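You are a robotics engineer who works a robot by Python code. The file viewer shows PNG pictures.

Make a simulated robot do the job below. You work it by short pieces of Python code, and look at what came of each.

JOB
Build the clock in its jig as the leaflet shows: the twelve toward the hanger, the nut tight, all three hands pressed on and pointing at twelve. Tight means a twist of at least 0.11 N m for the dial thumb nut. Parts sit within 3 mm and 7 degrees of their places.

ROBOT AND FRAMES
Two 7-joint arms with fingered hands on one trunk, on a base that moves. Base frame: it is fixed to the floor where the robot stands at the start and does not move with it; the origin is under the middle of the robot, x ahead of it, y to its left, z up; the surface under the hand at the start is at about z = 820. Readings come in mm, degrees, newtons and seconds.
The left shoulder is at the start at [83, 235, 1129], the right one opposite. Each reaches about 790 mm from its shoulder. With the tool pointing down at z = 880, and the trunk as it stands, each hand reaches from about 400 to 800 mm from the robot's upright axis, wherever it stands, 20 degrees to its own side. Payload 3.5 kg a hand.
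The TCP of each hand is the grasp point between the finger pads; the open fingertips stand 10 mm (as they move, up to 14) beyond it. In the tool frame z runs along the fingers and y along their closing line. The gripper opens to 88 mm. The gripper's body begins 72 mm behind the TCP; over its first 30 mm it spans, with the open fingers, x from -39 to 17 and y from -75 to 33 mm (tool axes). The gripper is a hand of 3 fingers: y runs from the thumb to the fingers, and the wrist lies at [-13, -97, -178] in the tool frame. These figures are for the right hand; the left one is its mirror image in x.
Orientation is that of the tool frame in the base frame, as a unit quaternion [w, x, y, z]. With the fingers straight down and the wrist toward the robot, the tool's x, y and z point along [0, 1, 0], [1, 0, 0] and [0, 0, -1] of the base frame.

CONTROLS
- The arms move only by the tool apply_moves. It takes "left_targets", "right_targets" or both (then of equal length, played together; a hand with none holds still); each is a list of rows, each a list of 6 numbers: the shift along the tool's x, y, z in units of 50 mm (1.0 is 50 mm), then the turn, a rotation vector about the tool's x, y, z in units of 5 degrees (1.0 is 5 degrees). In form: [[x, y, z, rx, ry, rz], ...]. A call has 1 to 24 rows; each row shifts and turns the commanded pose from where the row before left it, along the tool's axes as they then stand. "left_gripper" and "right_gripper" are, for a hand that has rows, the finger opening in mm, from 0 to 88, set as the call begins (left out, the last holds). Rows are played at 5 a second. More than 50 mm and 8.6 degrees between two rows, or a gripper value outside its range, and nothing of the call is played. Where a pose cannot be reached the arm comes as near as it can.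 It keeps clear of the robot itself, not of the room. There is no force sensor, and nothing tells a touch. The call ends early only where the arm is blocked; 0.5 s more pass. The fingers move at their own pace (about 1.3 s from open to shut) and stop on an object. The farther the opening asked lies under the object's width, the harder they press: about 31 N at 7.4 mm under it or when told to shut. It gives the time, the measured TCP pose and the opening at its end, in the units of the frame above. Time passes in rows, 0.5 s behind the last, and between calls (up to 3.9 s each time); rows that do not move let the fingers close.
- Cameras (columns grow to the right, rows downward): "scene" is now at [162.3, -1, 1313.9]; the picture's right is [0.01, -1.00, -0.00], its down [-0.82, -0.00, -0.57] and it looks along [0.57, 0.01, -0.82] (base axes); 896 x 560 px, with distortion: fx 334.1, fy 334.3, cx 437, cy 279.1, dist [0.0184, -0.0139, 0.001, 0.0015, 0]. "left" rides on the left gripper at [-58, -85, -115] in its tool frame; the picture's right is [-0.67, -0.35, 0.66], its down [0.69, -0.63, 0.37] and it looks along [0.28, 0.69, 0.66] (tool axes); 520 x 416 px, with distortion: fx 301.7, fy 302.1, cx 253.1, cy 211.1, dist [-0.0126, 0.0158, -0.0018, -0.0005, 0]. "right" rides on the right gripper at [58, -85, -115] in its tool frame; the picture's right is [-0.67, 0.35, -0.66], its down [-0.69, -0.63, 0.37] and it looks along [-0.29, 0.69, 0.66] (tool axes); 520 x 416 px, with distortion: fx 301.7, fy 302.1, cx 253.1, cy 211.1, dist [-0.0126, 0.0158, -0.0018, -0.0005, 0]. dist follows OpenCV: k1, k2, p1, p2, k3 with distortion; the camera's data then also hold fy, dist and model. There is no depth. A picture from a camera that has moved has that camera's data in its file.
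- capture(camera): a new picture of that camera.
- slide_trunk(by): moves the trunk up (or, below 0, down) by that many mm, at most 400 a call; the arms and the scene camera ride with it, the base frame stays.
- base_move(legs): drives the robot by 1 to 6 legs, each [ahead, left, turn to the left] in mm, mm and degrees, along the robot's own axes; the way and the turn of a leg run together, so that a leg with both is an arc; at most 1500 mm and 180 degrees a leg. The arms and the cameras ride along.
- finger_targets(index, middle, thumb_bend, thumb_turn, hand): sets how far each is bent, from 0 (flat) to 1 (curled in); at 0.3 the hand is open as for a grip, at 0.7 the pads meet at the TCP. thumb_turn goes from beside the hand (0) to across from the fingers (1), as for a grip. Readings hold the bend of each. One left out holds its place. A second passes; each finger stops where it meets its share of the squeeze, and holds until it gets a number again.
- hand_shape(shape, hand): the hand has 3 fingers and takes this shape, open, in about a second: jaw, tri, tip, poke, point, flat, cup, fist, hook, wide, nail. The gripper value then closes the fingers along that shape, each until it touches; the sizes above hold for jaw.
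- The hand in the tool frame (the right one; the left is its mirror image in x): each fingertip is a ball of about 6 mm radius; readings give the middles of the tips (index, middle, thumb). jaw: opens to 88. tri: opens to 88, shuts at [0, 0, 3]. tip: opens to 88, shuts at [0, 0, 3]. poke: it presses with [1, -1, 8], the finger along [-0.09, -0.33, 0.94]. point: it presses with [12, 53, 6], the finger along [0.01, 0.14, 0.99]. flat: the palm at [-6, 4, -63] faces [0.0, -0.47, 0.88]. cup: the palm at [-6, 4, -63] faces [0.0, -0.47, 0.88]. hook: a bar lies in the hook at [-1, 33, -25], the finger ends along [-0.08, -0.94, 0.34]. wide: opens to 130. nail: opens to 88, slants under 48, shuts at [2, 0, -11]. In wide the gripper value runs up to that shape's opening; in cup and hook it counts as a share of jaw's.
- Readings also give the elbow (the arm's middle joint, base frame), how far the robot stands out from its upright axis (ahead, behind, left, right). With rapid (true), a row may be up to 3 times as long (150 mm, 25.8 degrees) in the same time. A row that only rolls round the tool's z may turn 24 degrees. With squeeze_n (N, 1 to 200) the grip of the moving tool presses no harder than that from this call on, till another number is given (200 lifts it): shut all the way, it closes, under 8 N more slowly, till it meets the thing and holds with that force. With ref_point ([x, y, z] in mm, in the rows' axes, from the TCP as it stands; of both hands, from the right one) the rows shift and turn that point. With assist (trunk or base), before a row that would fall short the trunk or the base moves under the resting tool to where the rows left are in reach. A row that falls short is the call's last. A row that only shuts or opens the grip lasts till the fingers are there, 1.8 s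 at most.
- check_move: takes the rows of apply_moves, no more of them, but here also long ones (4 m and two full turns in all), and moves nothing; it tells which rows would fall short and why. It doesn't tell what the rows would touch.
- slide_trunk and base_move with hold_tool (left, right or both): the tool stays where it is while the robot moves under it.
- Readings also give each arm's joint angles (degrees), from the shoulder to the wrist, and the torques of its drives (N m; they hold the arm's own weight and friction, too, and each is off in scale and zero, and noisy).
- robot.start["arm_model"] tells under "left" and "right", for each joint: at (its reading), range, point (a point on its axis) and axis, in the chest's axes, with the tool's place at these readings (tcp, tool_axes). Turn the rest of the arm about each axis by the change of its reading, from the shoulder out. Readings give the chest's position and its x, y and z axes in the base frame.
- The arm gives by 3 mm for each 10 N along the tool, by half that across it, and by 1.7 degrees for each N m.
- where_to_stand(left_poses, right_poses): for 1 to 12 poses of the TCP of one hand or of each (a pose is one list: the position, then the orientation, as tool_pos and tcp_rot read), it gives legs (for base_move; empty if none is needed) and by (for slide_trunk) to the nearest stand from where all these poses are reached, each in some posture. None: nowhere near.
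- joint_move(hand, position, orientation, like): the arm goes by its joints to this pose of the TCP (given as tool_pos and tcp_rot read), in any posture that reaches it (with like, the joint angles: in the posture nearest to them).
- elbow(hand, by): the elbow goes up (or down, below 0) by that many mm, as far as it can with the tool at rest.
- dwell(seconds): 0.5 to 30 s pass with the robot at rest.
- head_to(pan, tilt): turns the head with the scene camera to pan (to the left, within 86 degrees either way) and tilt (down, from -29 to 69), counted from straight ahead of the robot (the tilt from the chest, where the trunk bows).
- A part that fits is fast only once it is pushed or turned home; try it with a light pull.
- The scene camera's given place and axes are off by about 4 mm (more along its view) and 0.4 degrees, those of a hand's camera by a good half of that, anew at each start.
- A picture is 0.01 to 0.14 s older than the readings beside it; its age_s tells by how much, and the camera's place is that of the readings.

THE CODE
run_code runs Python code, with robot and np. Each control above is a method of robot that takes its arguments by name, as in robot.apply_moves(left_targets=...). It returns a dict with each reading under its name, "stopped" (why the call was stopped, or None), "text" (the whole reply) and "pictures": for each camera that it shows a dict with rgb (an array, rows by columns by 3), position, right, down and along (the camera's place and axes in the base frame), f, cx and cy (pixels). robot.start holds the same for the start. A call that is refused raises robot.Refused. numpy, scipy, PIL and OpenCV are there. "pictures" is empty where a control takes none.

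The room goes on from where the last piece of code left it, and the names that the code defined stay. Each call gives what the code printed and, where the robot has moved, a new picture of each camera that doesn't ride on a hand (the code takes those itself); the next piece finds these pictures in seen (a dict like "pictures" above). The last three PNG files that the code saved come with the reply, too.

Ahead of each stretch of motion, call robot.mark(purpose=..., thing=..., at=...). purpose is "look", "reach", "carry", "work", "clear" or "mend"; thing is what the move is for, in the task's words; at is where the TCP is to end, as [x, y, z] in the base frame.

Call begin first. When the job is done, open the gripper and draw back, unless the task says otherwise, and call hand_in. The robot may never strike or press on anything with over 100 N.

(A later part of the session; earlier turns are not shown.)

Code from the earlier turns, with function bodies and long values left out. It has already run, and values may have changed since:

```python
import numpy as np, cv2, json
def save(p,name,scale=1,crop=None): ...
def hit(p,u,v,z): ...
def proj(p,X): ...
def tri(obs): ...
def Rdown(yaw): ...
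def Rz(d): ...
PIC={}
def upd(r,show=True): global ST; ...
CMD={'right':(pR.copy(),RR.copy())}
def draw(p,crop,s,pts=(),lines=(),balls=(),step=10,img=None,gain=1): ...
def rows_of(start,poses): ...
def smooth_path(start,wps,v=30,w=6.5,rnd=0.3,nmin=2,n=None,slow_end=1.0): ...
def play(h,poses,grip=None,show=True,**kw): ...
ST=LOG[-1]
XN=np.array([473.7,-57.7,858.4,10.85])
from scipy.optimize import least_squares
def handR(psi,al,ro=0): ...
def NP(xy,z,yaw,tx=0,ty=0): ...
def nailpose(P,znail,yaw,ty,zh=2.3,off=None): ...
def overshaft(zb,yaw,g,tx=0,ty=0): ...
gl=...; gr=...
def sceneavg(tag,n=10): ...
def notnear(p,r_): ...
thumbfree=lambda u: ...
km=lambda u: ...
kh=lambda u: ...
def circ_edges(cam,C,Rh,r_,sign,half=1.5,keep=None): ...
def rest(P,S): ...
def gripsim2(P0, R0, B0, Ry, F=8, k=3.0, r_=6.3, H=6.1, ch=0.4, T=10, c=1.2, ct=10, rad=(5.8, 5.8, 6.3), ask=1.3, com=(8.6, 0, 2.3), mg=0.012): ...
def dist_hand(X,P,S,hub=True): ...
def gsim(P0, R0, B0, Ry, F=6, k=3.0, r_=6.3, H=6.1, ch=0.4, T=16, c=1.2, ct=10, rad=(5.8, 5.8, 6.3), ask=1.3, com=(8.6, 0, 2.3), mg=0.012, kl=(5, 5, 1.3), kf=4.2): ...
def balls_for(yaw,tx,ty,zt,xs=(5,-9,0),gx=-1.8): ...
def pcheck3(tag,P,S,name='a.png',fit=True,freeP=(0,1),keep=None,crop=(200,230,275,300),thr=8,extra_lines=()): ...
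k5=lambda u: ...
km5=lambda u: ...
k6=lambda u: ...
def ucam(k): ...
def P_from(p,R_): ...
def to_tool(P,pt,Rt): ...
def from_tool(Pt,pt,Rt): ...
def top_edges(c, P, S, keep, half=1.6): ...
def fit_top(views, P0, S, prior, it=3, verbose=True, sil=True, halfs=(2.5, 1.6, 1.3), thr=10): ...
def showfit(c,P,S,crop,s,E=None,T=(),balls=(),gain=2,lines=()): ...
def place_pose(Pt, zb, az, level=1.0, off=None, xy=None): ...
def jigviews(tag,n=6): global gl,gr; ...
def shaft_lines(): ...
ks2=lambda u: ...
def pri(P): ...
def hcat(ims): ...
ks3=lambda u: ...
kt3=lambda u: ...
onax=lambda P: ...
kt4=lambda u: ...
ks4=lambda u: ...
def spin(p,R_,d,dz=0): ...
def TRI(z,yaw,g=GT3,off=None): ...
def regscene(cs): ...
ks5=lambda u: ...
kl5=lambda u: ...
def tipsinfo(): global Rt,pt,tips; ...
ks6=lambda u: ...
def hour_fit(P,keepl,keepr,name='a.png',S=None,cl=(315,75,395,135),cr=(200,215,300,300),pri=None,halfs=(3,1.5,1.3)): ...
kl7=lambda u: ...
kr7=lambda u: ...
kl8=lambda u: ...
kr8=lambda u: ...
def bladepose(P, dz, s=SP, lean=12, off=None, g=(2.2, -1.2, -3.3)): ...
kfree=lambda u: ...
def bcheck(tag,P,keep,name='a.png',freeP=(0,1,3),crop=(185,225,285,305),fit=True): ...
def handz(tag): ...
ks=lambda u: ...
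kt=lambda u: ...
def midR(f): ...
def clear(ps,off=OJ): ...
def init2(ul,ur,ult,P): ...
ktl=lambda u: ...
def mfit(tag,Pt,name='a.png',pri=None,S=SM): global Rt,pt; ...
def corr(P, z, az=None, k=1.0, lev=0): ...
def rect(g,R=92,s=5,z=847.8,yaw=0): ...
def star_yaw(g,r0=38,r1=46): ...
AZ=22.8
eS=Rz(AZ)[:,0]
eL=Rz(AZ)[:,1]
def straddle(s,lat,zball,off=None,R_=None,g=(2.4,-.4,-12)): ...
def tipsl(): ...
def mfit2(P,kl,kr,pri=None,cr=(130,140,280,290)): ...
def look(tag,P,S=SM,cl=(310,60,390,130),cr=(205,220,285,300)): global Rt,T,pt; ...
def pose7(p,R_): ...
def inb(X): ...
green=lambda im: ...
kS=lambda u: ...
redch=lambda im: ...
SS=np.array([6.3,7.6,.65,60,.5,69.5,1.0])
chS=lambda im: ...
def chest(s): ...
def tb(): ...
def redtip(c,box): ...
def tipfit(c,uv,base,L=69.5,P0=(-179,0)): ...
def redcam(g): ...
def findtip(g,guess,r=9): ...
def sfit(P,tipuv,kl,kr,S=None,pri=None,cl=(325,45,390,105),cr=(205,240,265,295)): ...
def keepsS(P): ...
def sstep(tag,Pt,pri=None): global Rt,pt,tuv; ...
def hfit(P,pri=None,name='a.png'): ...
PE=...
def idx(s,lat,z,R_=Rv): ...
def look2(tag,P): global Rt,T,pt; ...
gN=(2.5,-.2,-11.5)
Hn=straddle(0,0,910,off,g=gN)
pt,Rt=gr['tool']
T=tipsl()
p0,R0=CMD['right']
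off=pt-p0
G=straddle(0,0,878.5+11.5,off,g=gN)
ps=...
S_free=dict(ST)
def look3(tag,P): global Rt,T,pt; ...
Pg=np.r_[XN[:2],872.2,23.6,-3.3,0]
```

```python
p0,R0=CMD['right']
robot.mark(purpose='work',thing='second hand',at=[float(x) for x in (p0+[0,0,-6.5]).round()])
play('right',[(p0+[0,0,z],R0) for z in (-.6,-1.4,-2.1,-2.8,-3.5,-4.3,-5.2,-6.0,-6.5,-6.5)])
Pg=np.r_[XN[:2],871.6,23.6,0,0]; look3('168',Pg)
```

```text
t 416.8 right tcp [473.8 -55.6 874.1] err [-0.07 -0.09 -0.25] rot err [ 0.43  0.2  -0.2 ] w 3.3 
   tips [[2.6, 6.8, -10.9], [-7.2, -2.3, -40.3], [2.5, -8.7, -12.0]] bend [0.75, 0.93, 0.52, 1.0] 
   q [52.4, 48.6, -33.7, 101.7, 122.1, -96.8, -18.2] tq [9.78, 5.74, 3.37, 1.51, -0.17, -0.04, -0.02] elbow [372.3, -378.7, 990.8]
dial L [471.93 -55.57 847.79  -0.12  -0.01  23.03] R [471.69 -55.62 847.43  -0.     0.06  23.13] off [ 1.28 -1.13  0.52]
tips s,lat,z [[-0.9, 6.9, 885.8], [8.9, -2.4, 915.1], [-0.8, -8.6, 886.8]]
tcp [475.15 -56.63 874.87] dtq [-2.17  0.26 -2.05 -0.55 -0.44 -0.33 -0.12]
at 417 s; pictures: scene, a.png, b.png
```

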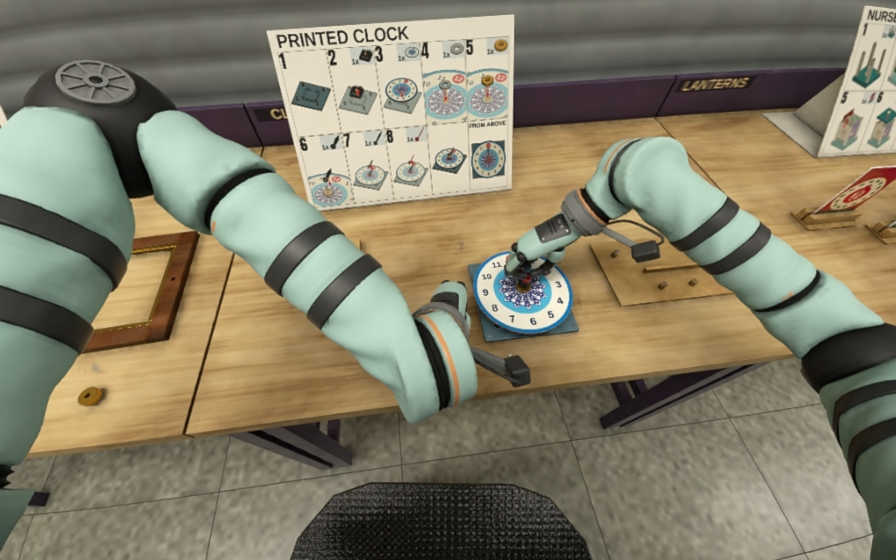

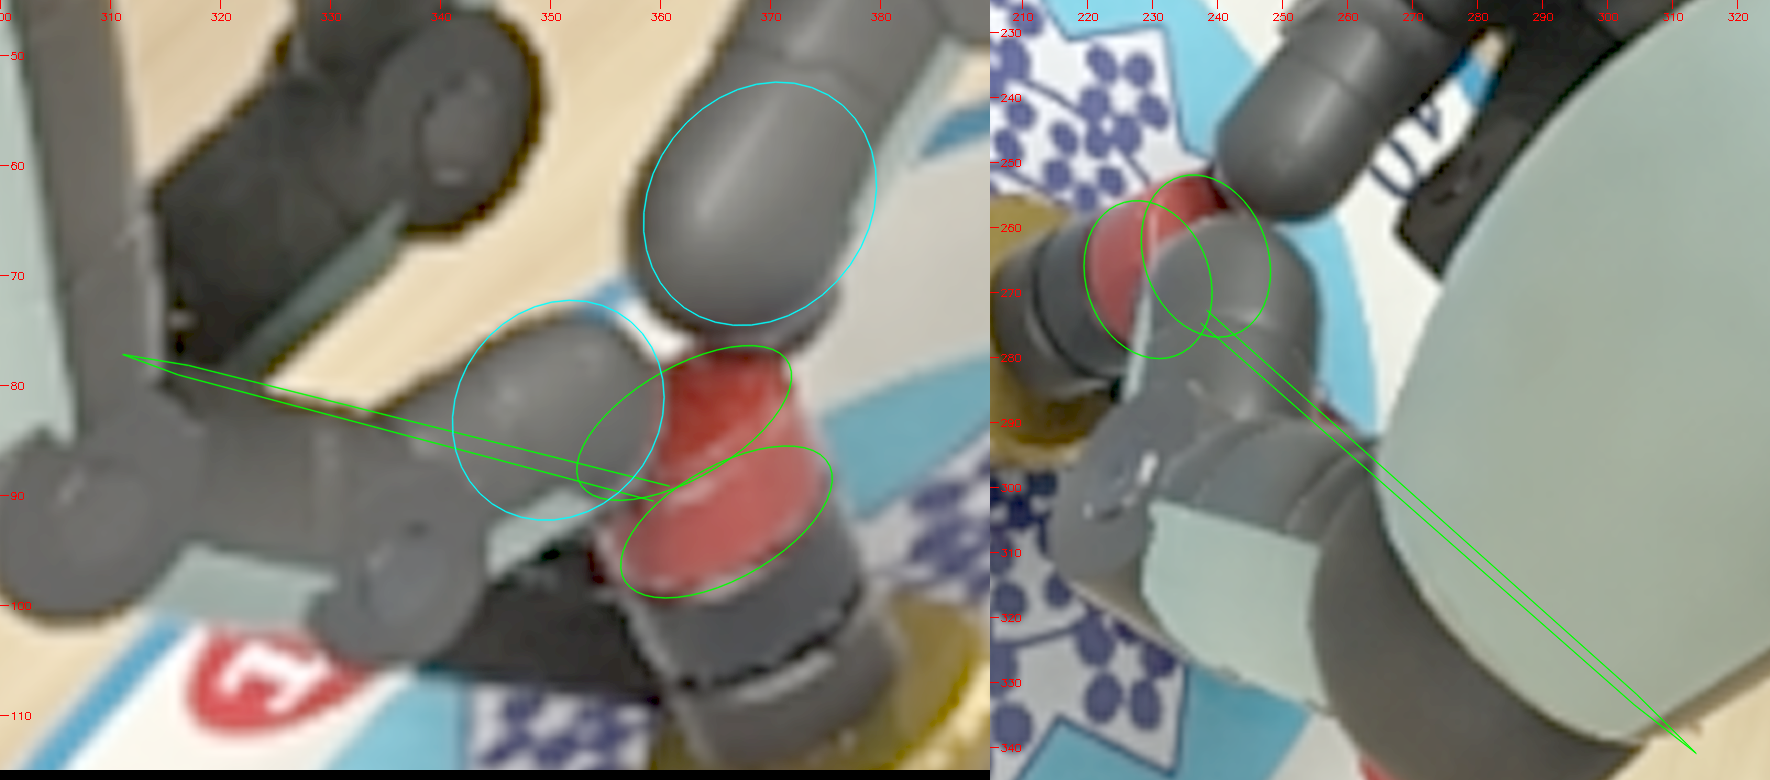

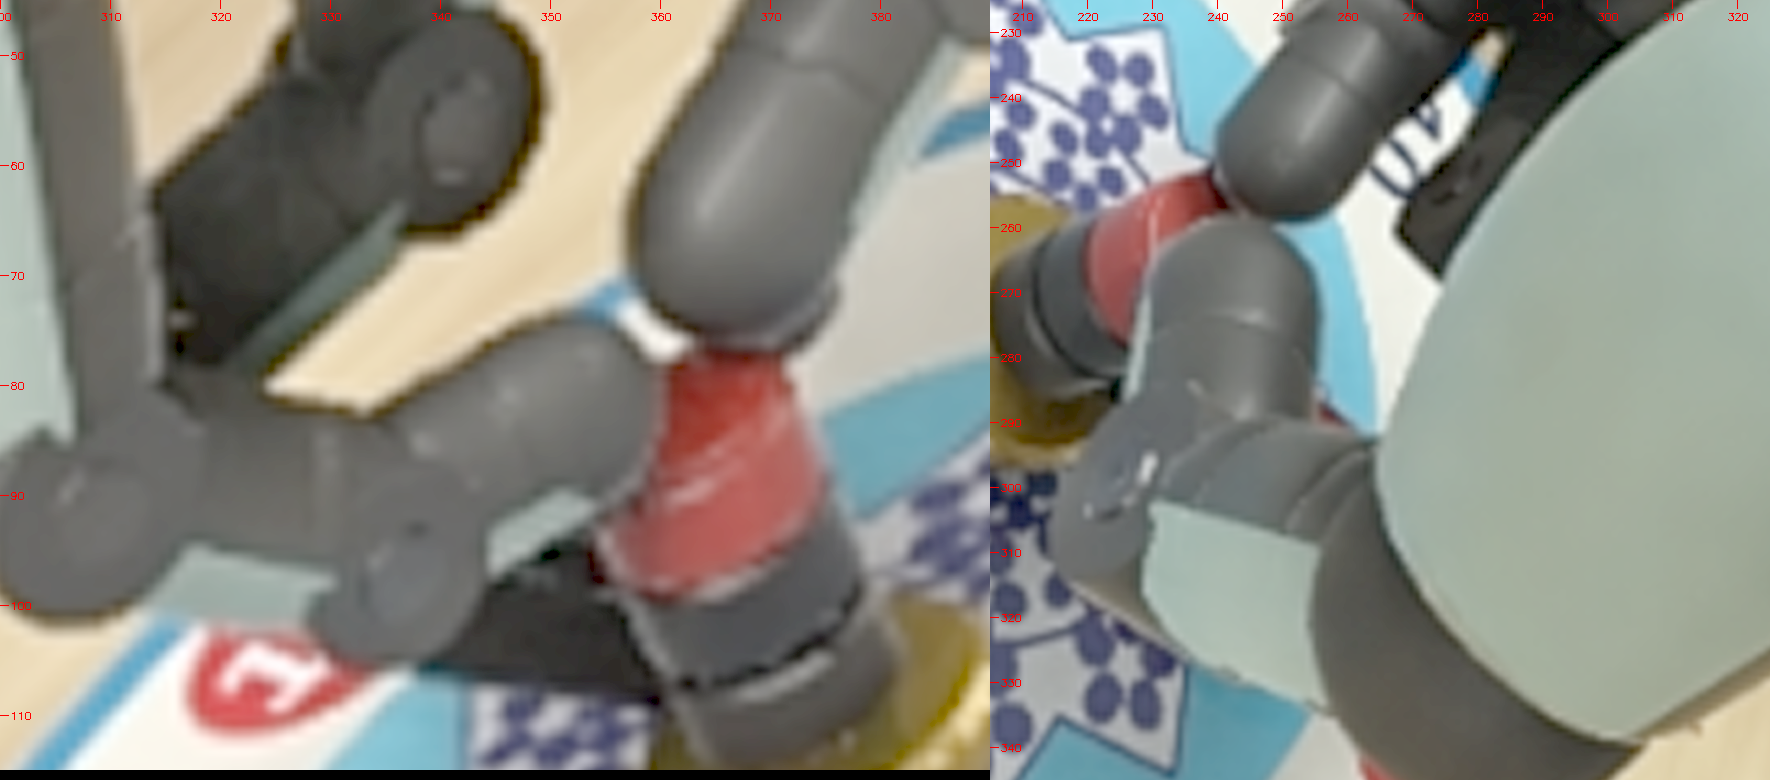

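```python
p0,R0=CMD['right']
E1=(p0-eL*105+eS*10+[0,0,62],R0)
robot.mark(purpose='clear',thing='second hand',at=[float(x) for x in E1[0].round()])
ps=[(p0+[0,0,z],R0) for z in (2.5,7,16)]+smooth_path((p0+[0,0,16],R0),[(p0-eL*25+[0,0,45],R0),E1],v=28,rnd=.6,n=6)
play('right',ps)
jigviews('169',8); pt,Rt=gr['tool']
save(np.clip(gr['avg'],0,255),'b.png',2)
c0=proj(gr,np.r_[XN[:2],866]+eS*28).astype(int); cr=(c0[0]-55,c0[1]-55,c0[0]+55,c0[1]+55); cl=(300,60,395,135)
save(hcat([draw(gl,cl,10,gain=1.8,img=gl['avg']),draw(gr,cr,8,gain=1.8,img=gr['avg'])]),'a.png',1)
```

```text
t 419.1 right tcp [ 524.9 -148.3  934.7] err [ 1.12  0.13 -1.65] rot err [ 0.18  0.27 -0.07] w 3.5 
   tips [[2.6, 6.8, -10.9], [-7.2, -2.3, -40.3], [2.5, -8.7, -12.0]] bend [0.75, 0.93, 0.52, 1.0] 
   q [55.0, 61.2, -28.1, 93.8, 140.6, -107.2, -24.9] tq [11.54, 7.13, 5.39, 0.99, 0.24, 0.2, 0.05] elbow [366.9, -427.5, 1039.5]
dial L [471.92 -55.53 847.9   -0.11   0.01  23.03] R [472.43 -56.26 848.15   0.01   0.04  23.91] off [ 2.   -0.87 -1.96]
at 419 s; pictures: scene, b.png, a.png
```

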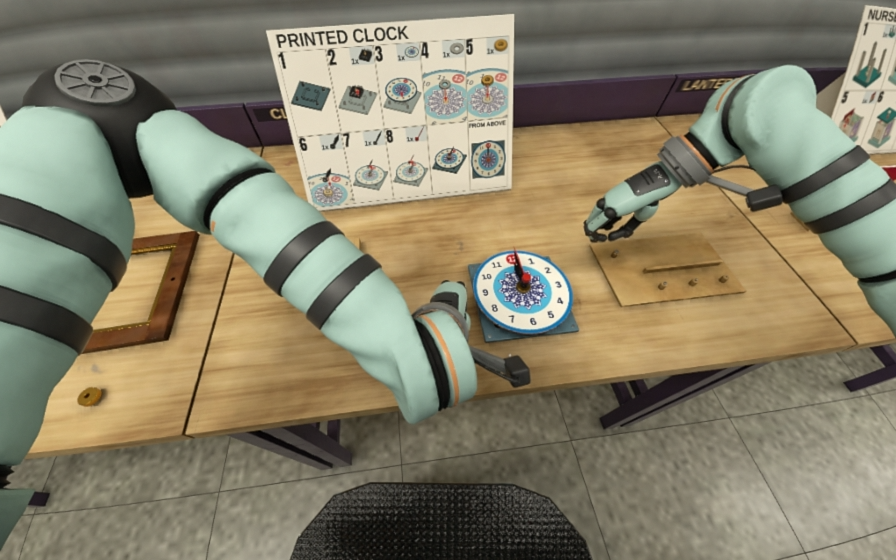

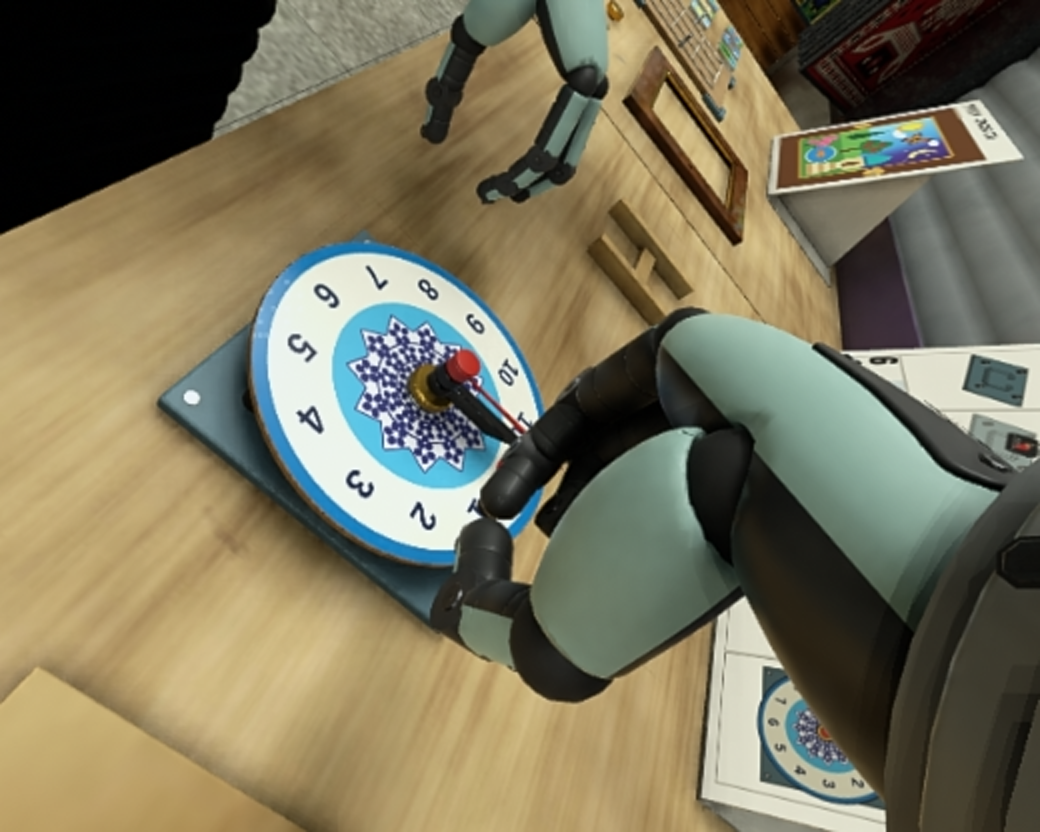

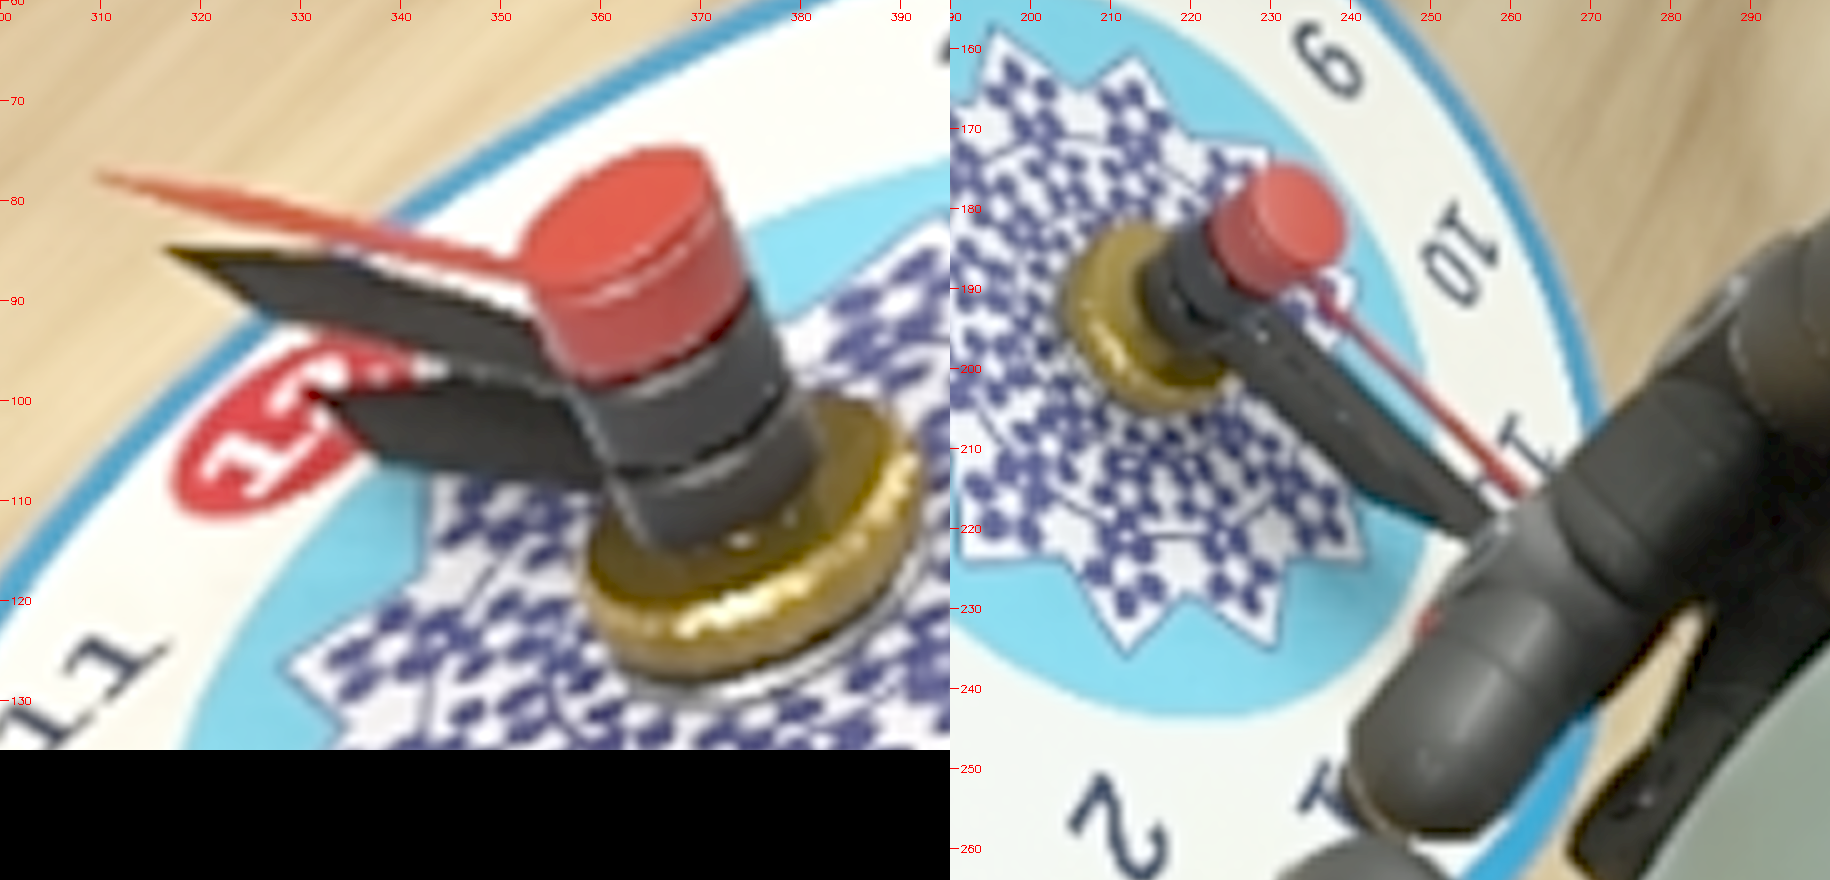

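```python
def line_fit(ul,ur,zb,L):
    def res(x):
        b=np.r_[XN[:2],zb]; d=handR(x[0],x[1])[:,0]
        a1,a2=proj(gr,b+d*20+[0,0,.5]),proj(gr,b+d*60+[0,0,.5]); n=np.array([a2[1]-a1[1],a1[0]-a2[0]]); n/=np.linalg.norm(n)
        return np.r_[proj(gl,b+d*L+[0,0,.5])-ul,[(np.array(u)-a1)@n for u in ur]]
    s=least_squares(res,[24,0]); return s.x,s.fun
Pg=np.r_[XN[:2],872.7,25,0,0]
kl=lambda u:(u[:,0]>356)|((u[:,0]<334)); kr=lambda u:(u[:,1]<187)|((u[:,0]>243)&(u[:,0]<260))
P_sec,Es,Ts=fit_top([(redcam(gl),lambda u:u[:,0]>356,None),(redcam(gr),lambda u:u[:,1]<187,None)],Pg,SS,lambda P:[(P[3]-25)*.1,P[4]/3*.4,P[5]/3*.4],halfs=(2.5,1.6,1.4),thr=10)
print('second',line_fit((309.3,77.4),[(261.3,215.4),(250,203.8)],P_sec[2],68.6))
for nm,uv,z in (('second',(309.3,77.4),P_sec[2]+.5),('minute',(316.2,84.8),865.8),('hour',(330.6,98.9),858.3)):
    X=hit(gl,*uv,z); d=X[:2]-XN[:2]; print(nm,'if level: length',np.linalg.norm(d).round(1),'azimuth',np.degrees(np.arctan2(d[1],d[0])).round(2))
ims=[]
for g in (gl,gr):
    im=np.clip(rect(g,R=110,s=4,yaw=23.0),0,255).astype(np.uint8).copy(); n=im.shape[0]//2
    for a in range(0,180,30):
        d=np.array([np.sin(np.radians(a)),-np.cos(np.radians(a))])*n
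        cv2.line(im,tuple((n-d).round().astype(int).tolist()),tuple((n+d).round().astype(int).tolist()),(0,255,0),1,cv2.LINE_AA)
    ims.append(im)
save(hcat(ims),'a.png',1)
sceneavg('169'); s=PIC['169_s']
save(hcat([draw(s,(455,235,595,350),7,img=s['avg'],step=0),draw(s,(425,110,520,195),9,img=s['avg'],step=0)]),'b.png',1)
```

```text
P [473.98 -57.43 873.22  24.34   5.92  -1.91] dr [0. 0.] sd [0.17 0.12 0.09 3.99 1.65 1.67] n 65 mad 0.18
second (array([24.89, -0.01]), array([-0.05, -0.01, -0.14,  0.35]))
second if level: length 68.5 azimuth 24.9
minute if level: length 65.6 azimuth 24.1
hour if level: length 45.8 azimuth 28.26
at 419 s; pictures: a.png, b.png
```

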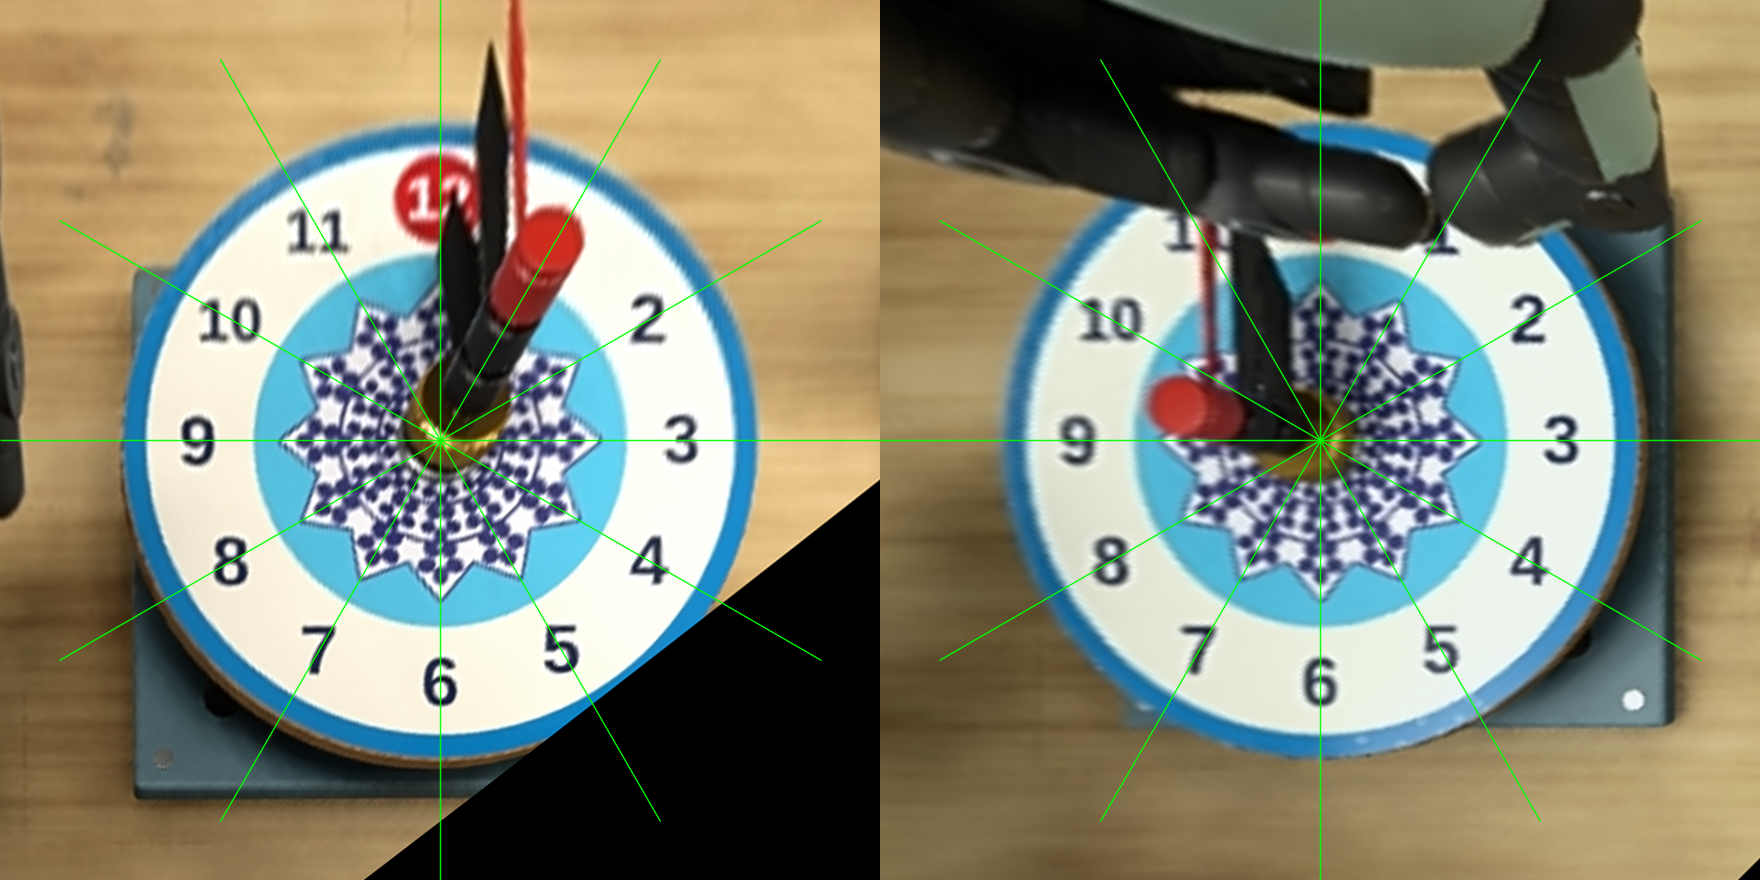

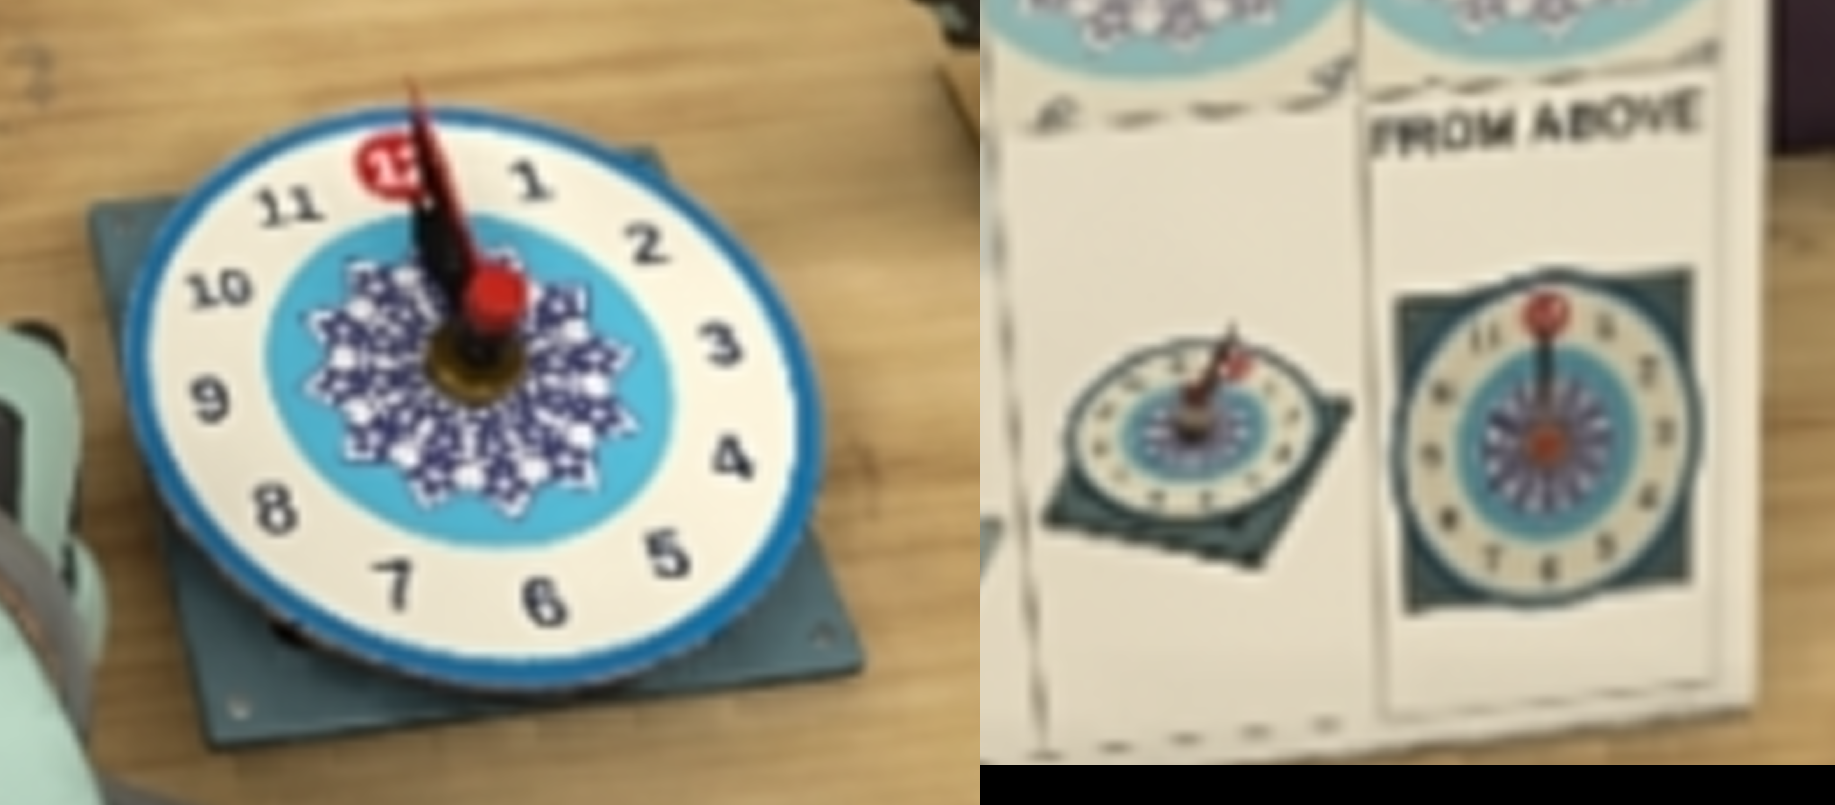

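```python
pl,Rl=CMD['left']; pr_,Rr=CMD['right']
EL=(pl+[-15,95,75],Rl); ER=(pr_+[-45,-95,45],Rz(-25)@Rr)
PLs=smooth_path(CMD['left'],[EL],v=25,n=7); PRs=smooth_path(CMD['right'],[ER],v=25,n=7)
a=dict(left_targets=rows_of(CMD['left'],PLs),right_targets=rows_of(CMD['right'],PRs))
t=robot.check_move(**a)['text']; print(t)
if t.startswith('every'):
    robot.mark(purpose='clear',thing='clock',at=[float(x) for x in ER[0].round()])
    r=robot.apply_moves(**a,left_gripper=80,right_gripper=80); upd(r); CMD['left']=EL; CMD['right']=ER
```

```text
left hand would fall short: row 6 (row 6: joint 4, 7 at its end (1 is at the shoulder); short by 9.0 mm and 0.0 degrees; the last pose is in reach with the trunk moved by 50.0 mm; with assist the robot looks for a place from which the rows are in reach)
left fingertips at the last pose, as now bent (base frame): [[375.0, 121.0, 953.0], [371.0, 135.0, 951.0], [334.0, 114.0, 948.0]]
right fingertips at the last pose, as now bent (base frame): [[477.0, -237.0, 990.0], [487.0, -247.0, 1019.0], [477.0, -252.0, 991.0]]
at 419 s; pictures: scene
```

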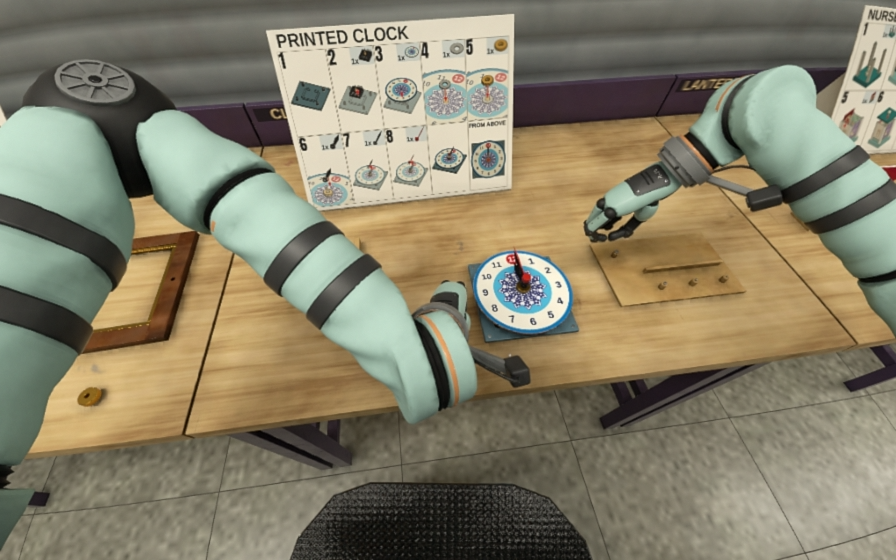

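```python
for dy,dp in ((-30,[10,125,75]),(30,[10,125,75]),(-30,[30,120,70])):
    EL=(pl+np.array(dp),Rz(dy)@Rl); PLs=smooth_path(CMD['left'],[EL],v=25,n=7)
    a=dict(left_targets=rows_of(CMD['left'],PLs),right_targets=rows_of(CMD['right'],PRs))
    t=robot.check_move(**a)['text']; print(dy,dp,t.split('\n')[0])
    if t.startswith('every'):
        robot.mark(purpose='clear',thing='clock',at=[float(x) for x in ER[0].round()])
        r=robot.apply_moves(**a,left_gripper=80,right_gripper=80); upd(r); CMD['left']=EL; CMD['right']=ER; break
sceneavg('170'); s=PIC['170_s']; save(draw(s,(455,235,595,350),7,img=s['avg'],step=0),'b.png',1)
```

```text
-30 [10, 125, 75] every row is in reach
t 421.6 stopped None
  left [378.6, 150.4, 953.3] [0.109, 0.784, 0.611, -0.028] w 80.4 q [110.5, 75.0, -102.8, 139.1, 55.9, -47.3, 101.0]
  right [481.0, -245.1, 981.2] [-0.002, 0.017, 1.0, 0.002] w 79.2 q [27.8, 84.9, -3.8, 111.8, 141.7, -89.6, -15.8]
at 422 s; pictures: scene, b.png
```

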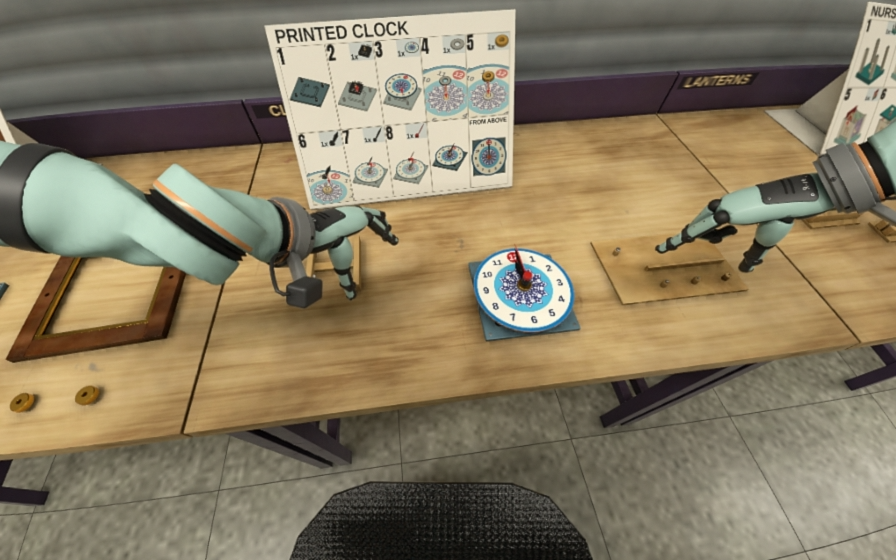

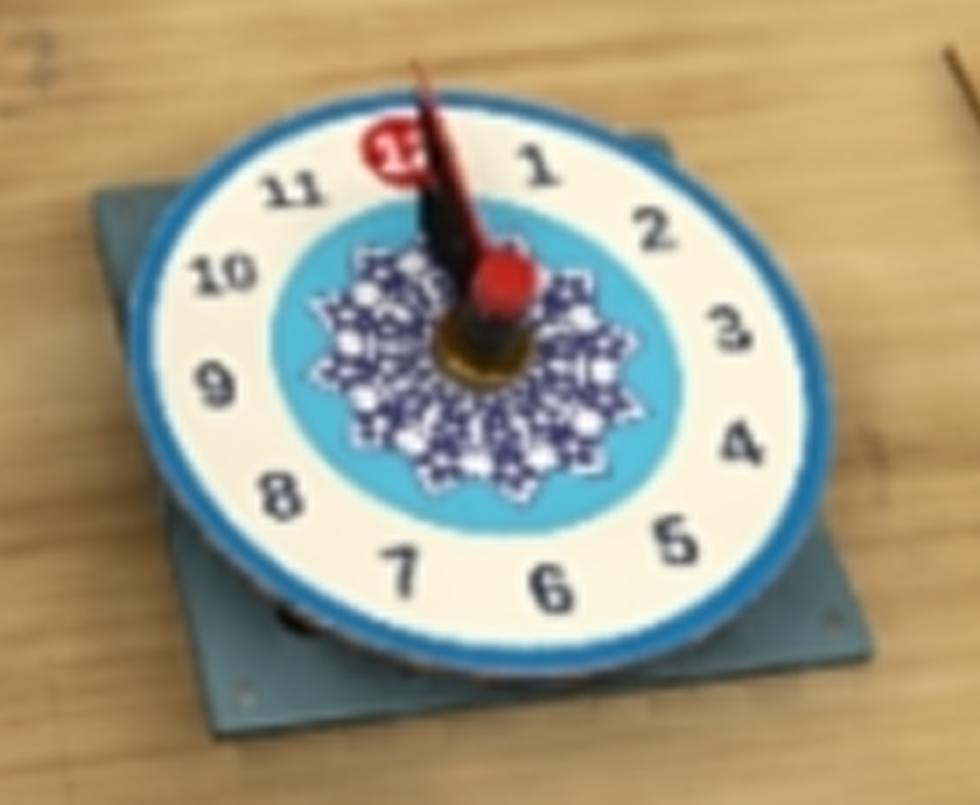

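```python
s0=robot.start['pictures']['scene']; s1=PIC['170_s']
def top(p,img):
    xs=np.arange(900,250,-1.2); ys=np.arange(750,-900,-1.2); Y,X=np.meshgrid(ys,xs)
    u=proj(p,np.c_[X.ravel(),Y.ravel(),np.full(X.size,824.)]).astype(np.float32)
    return cv2.remap(np.asarray(img).astype(np.uint8),u[:,0].reshape(X.shape),u[:,1].reshape(X.shape),cv2.INTER_LINEAR)
save(np.vstack([top(s0,s0['rgb']),top(s1,np.clip(s1['avg'],0,255))]),'a.png',1)
```

```text
at 422 s; pictures: a.png
```

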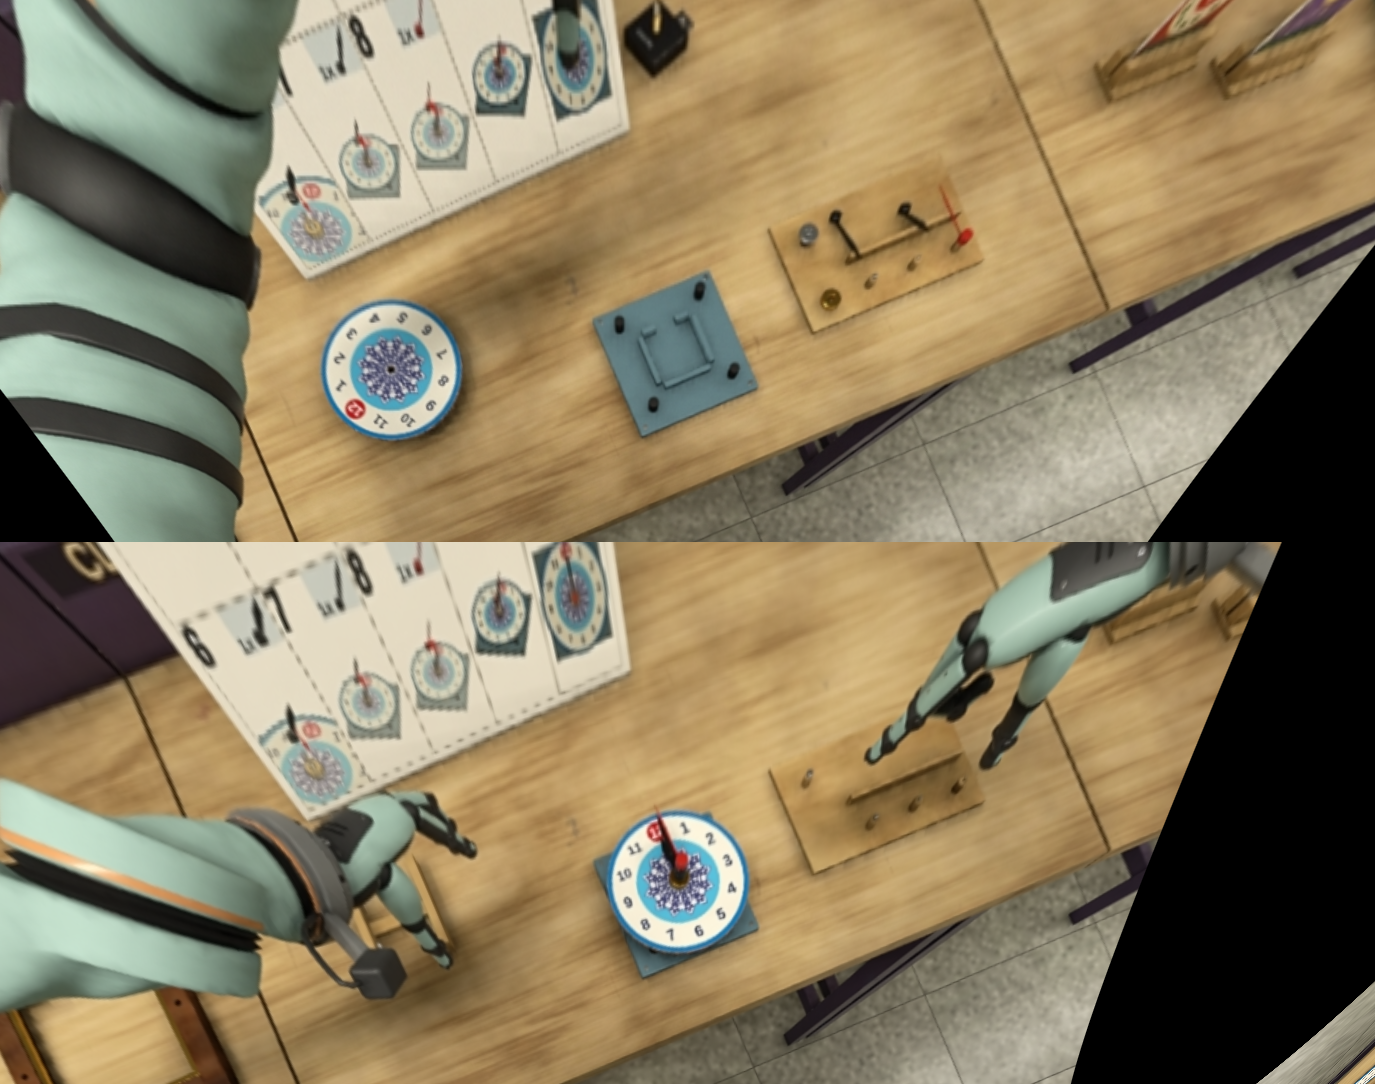

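Request:
hand_in()

```text
Handed in.
```

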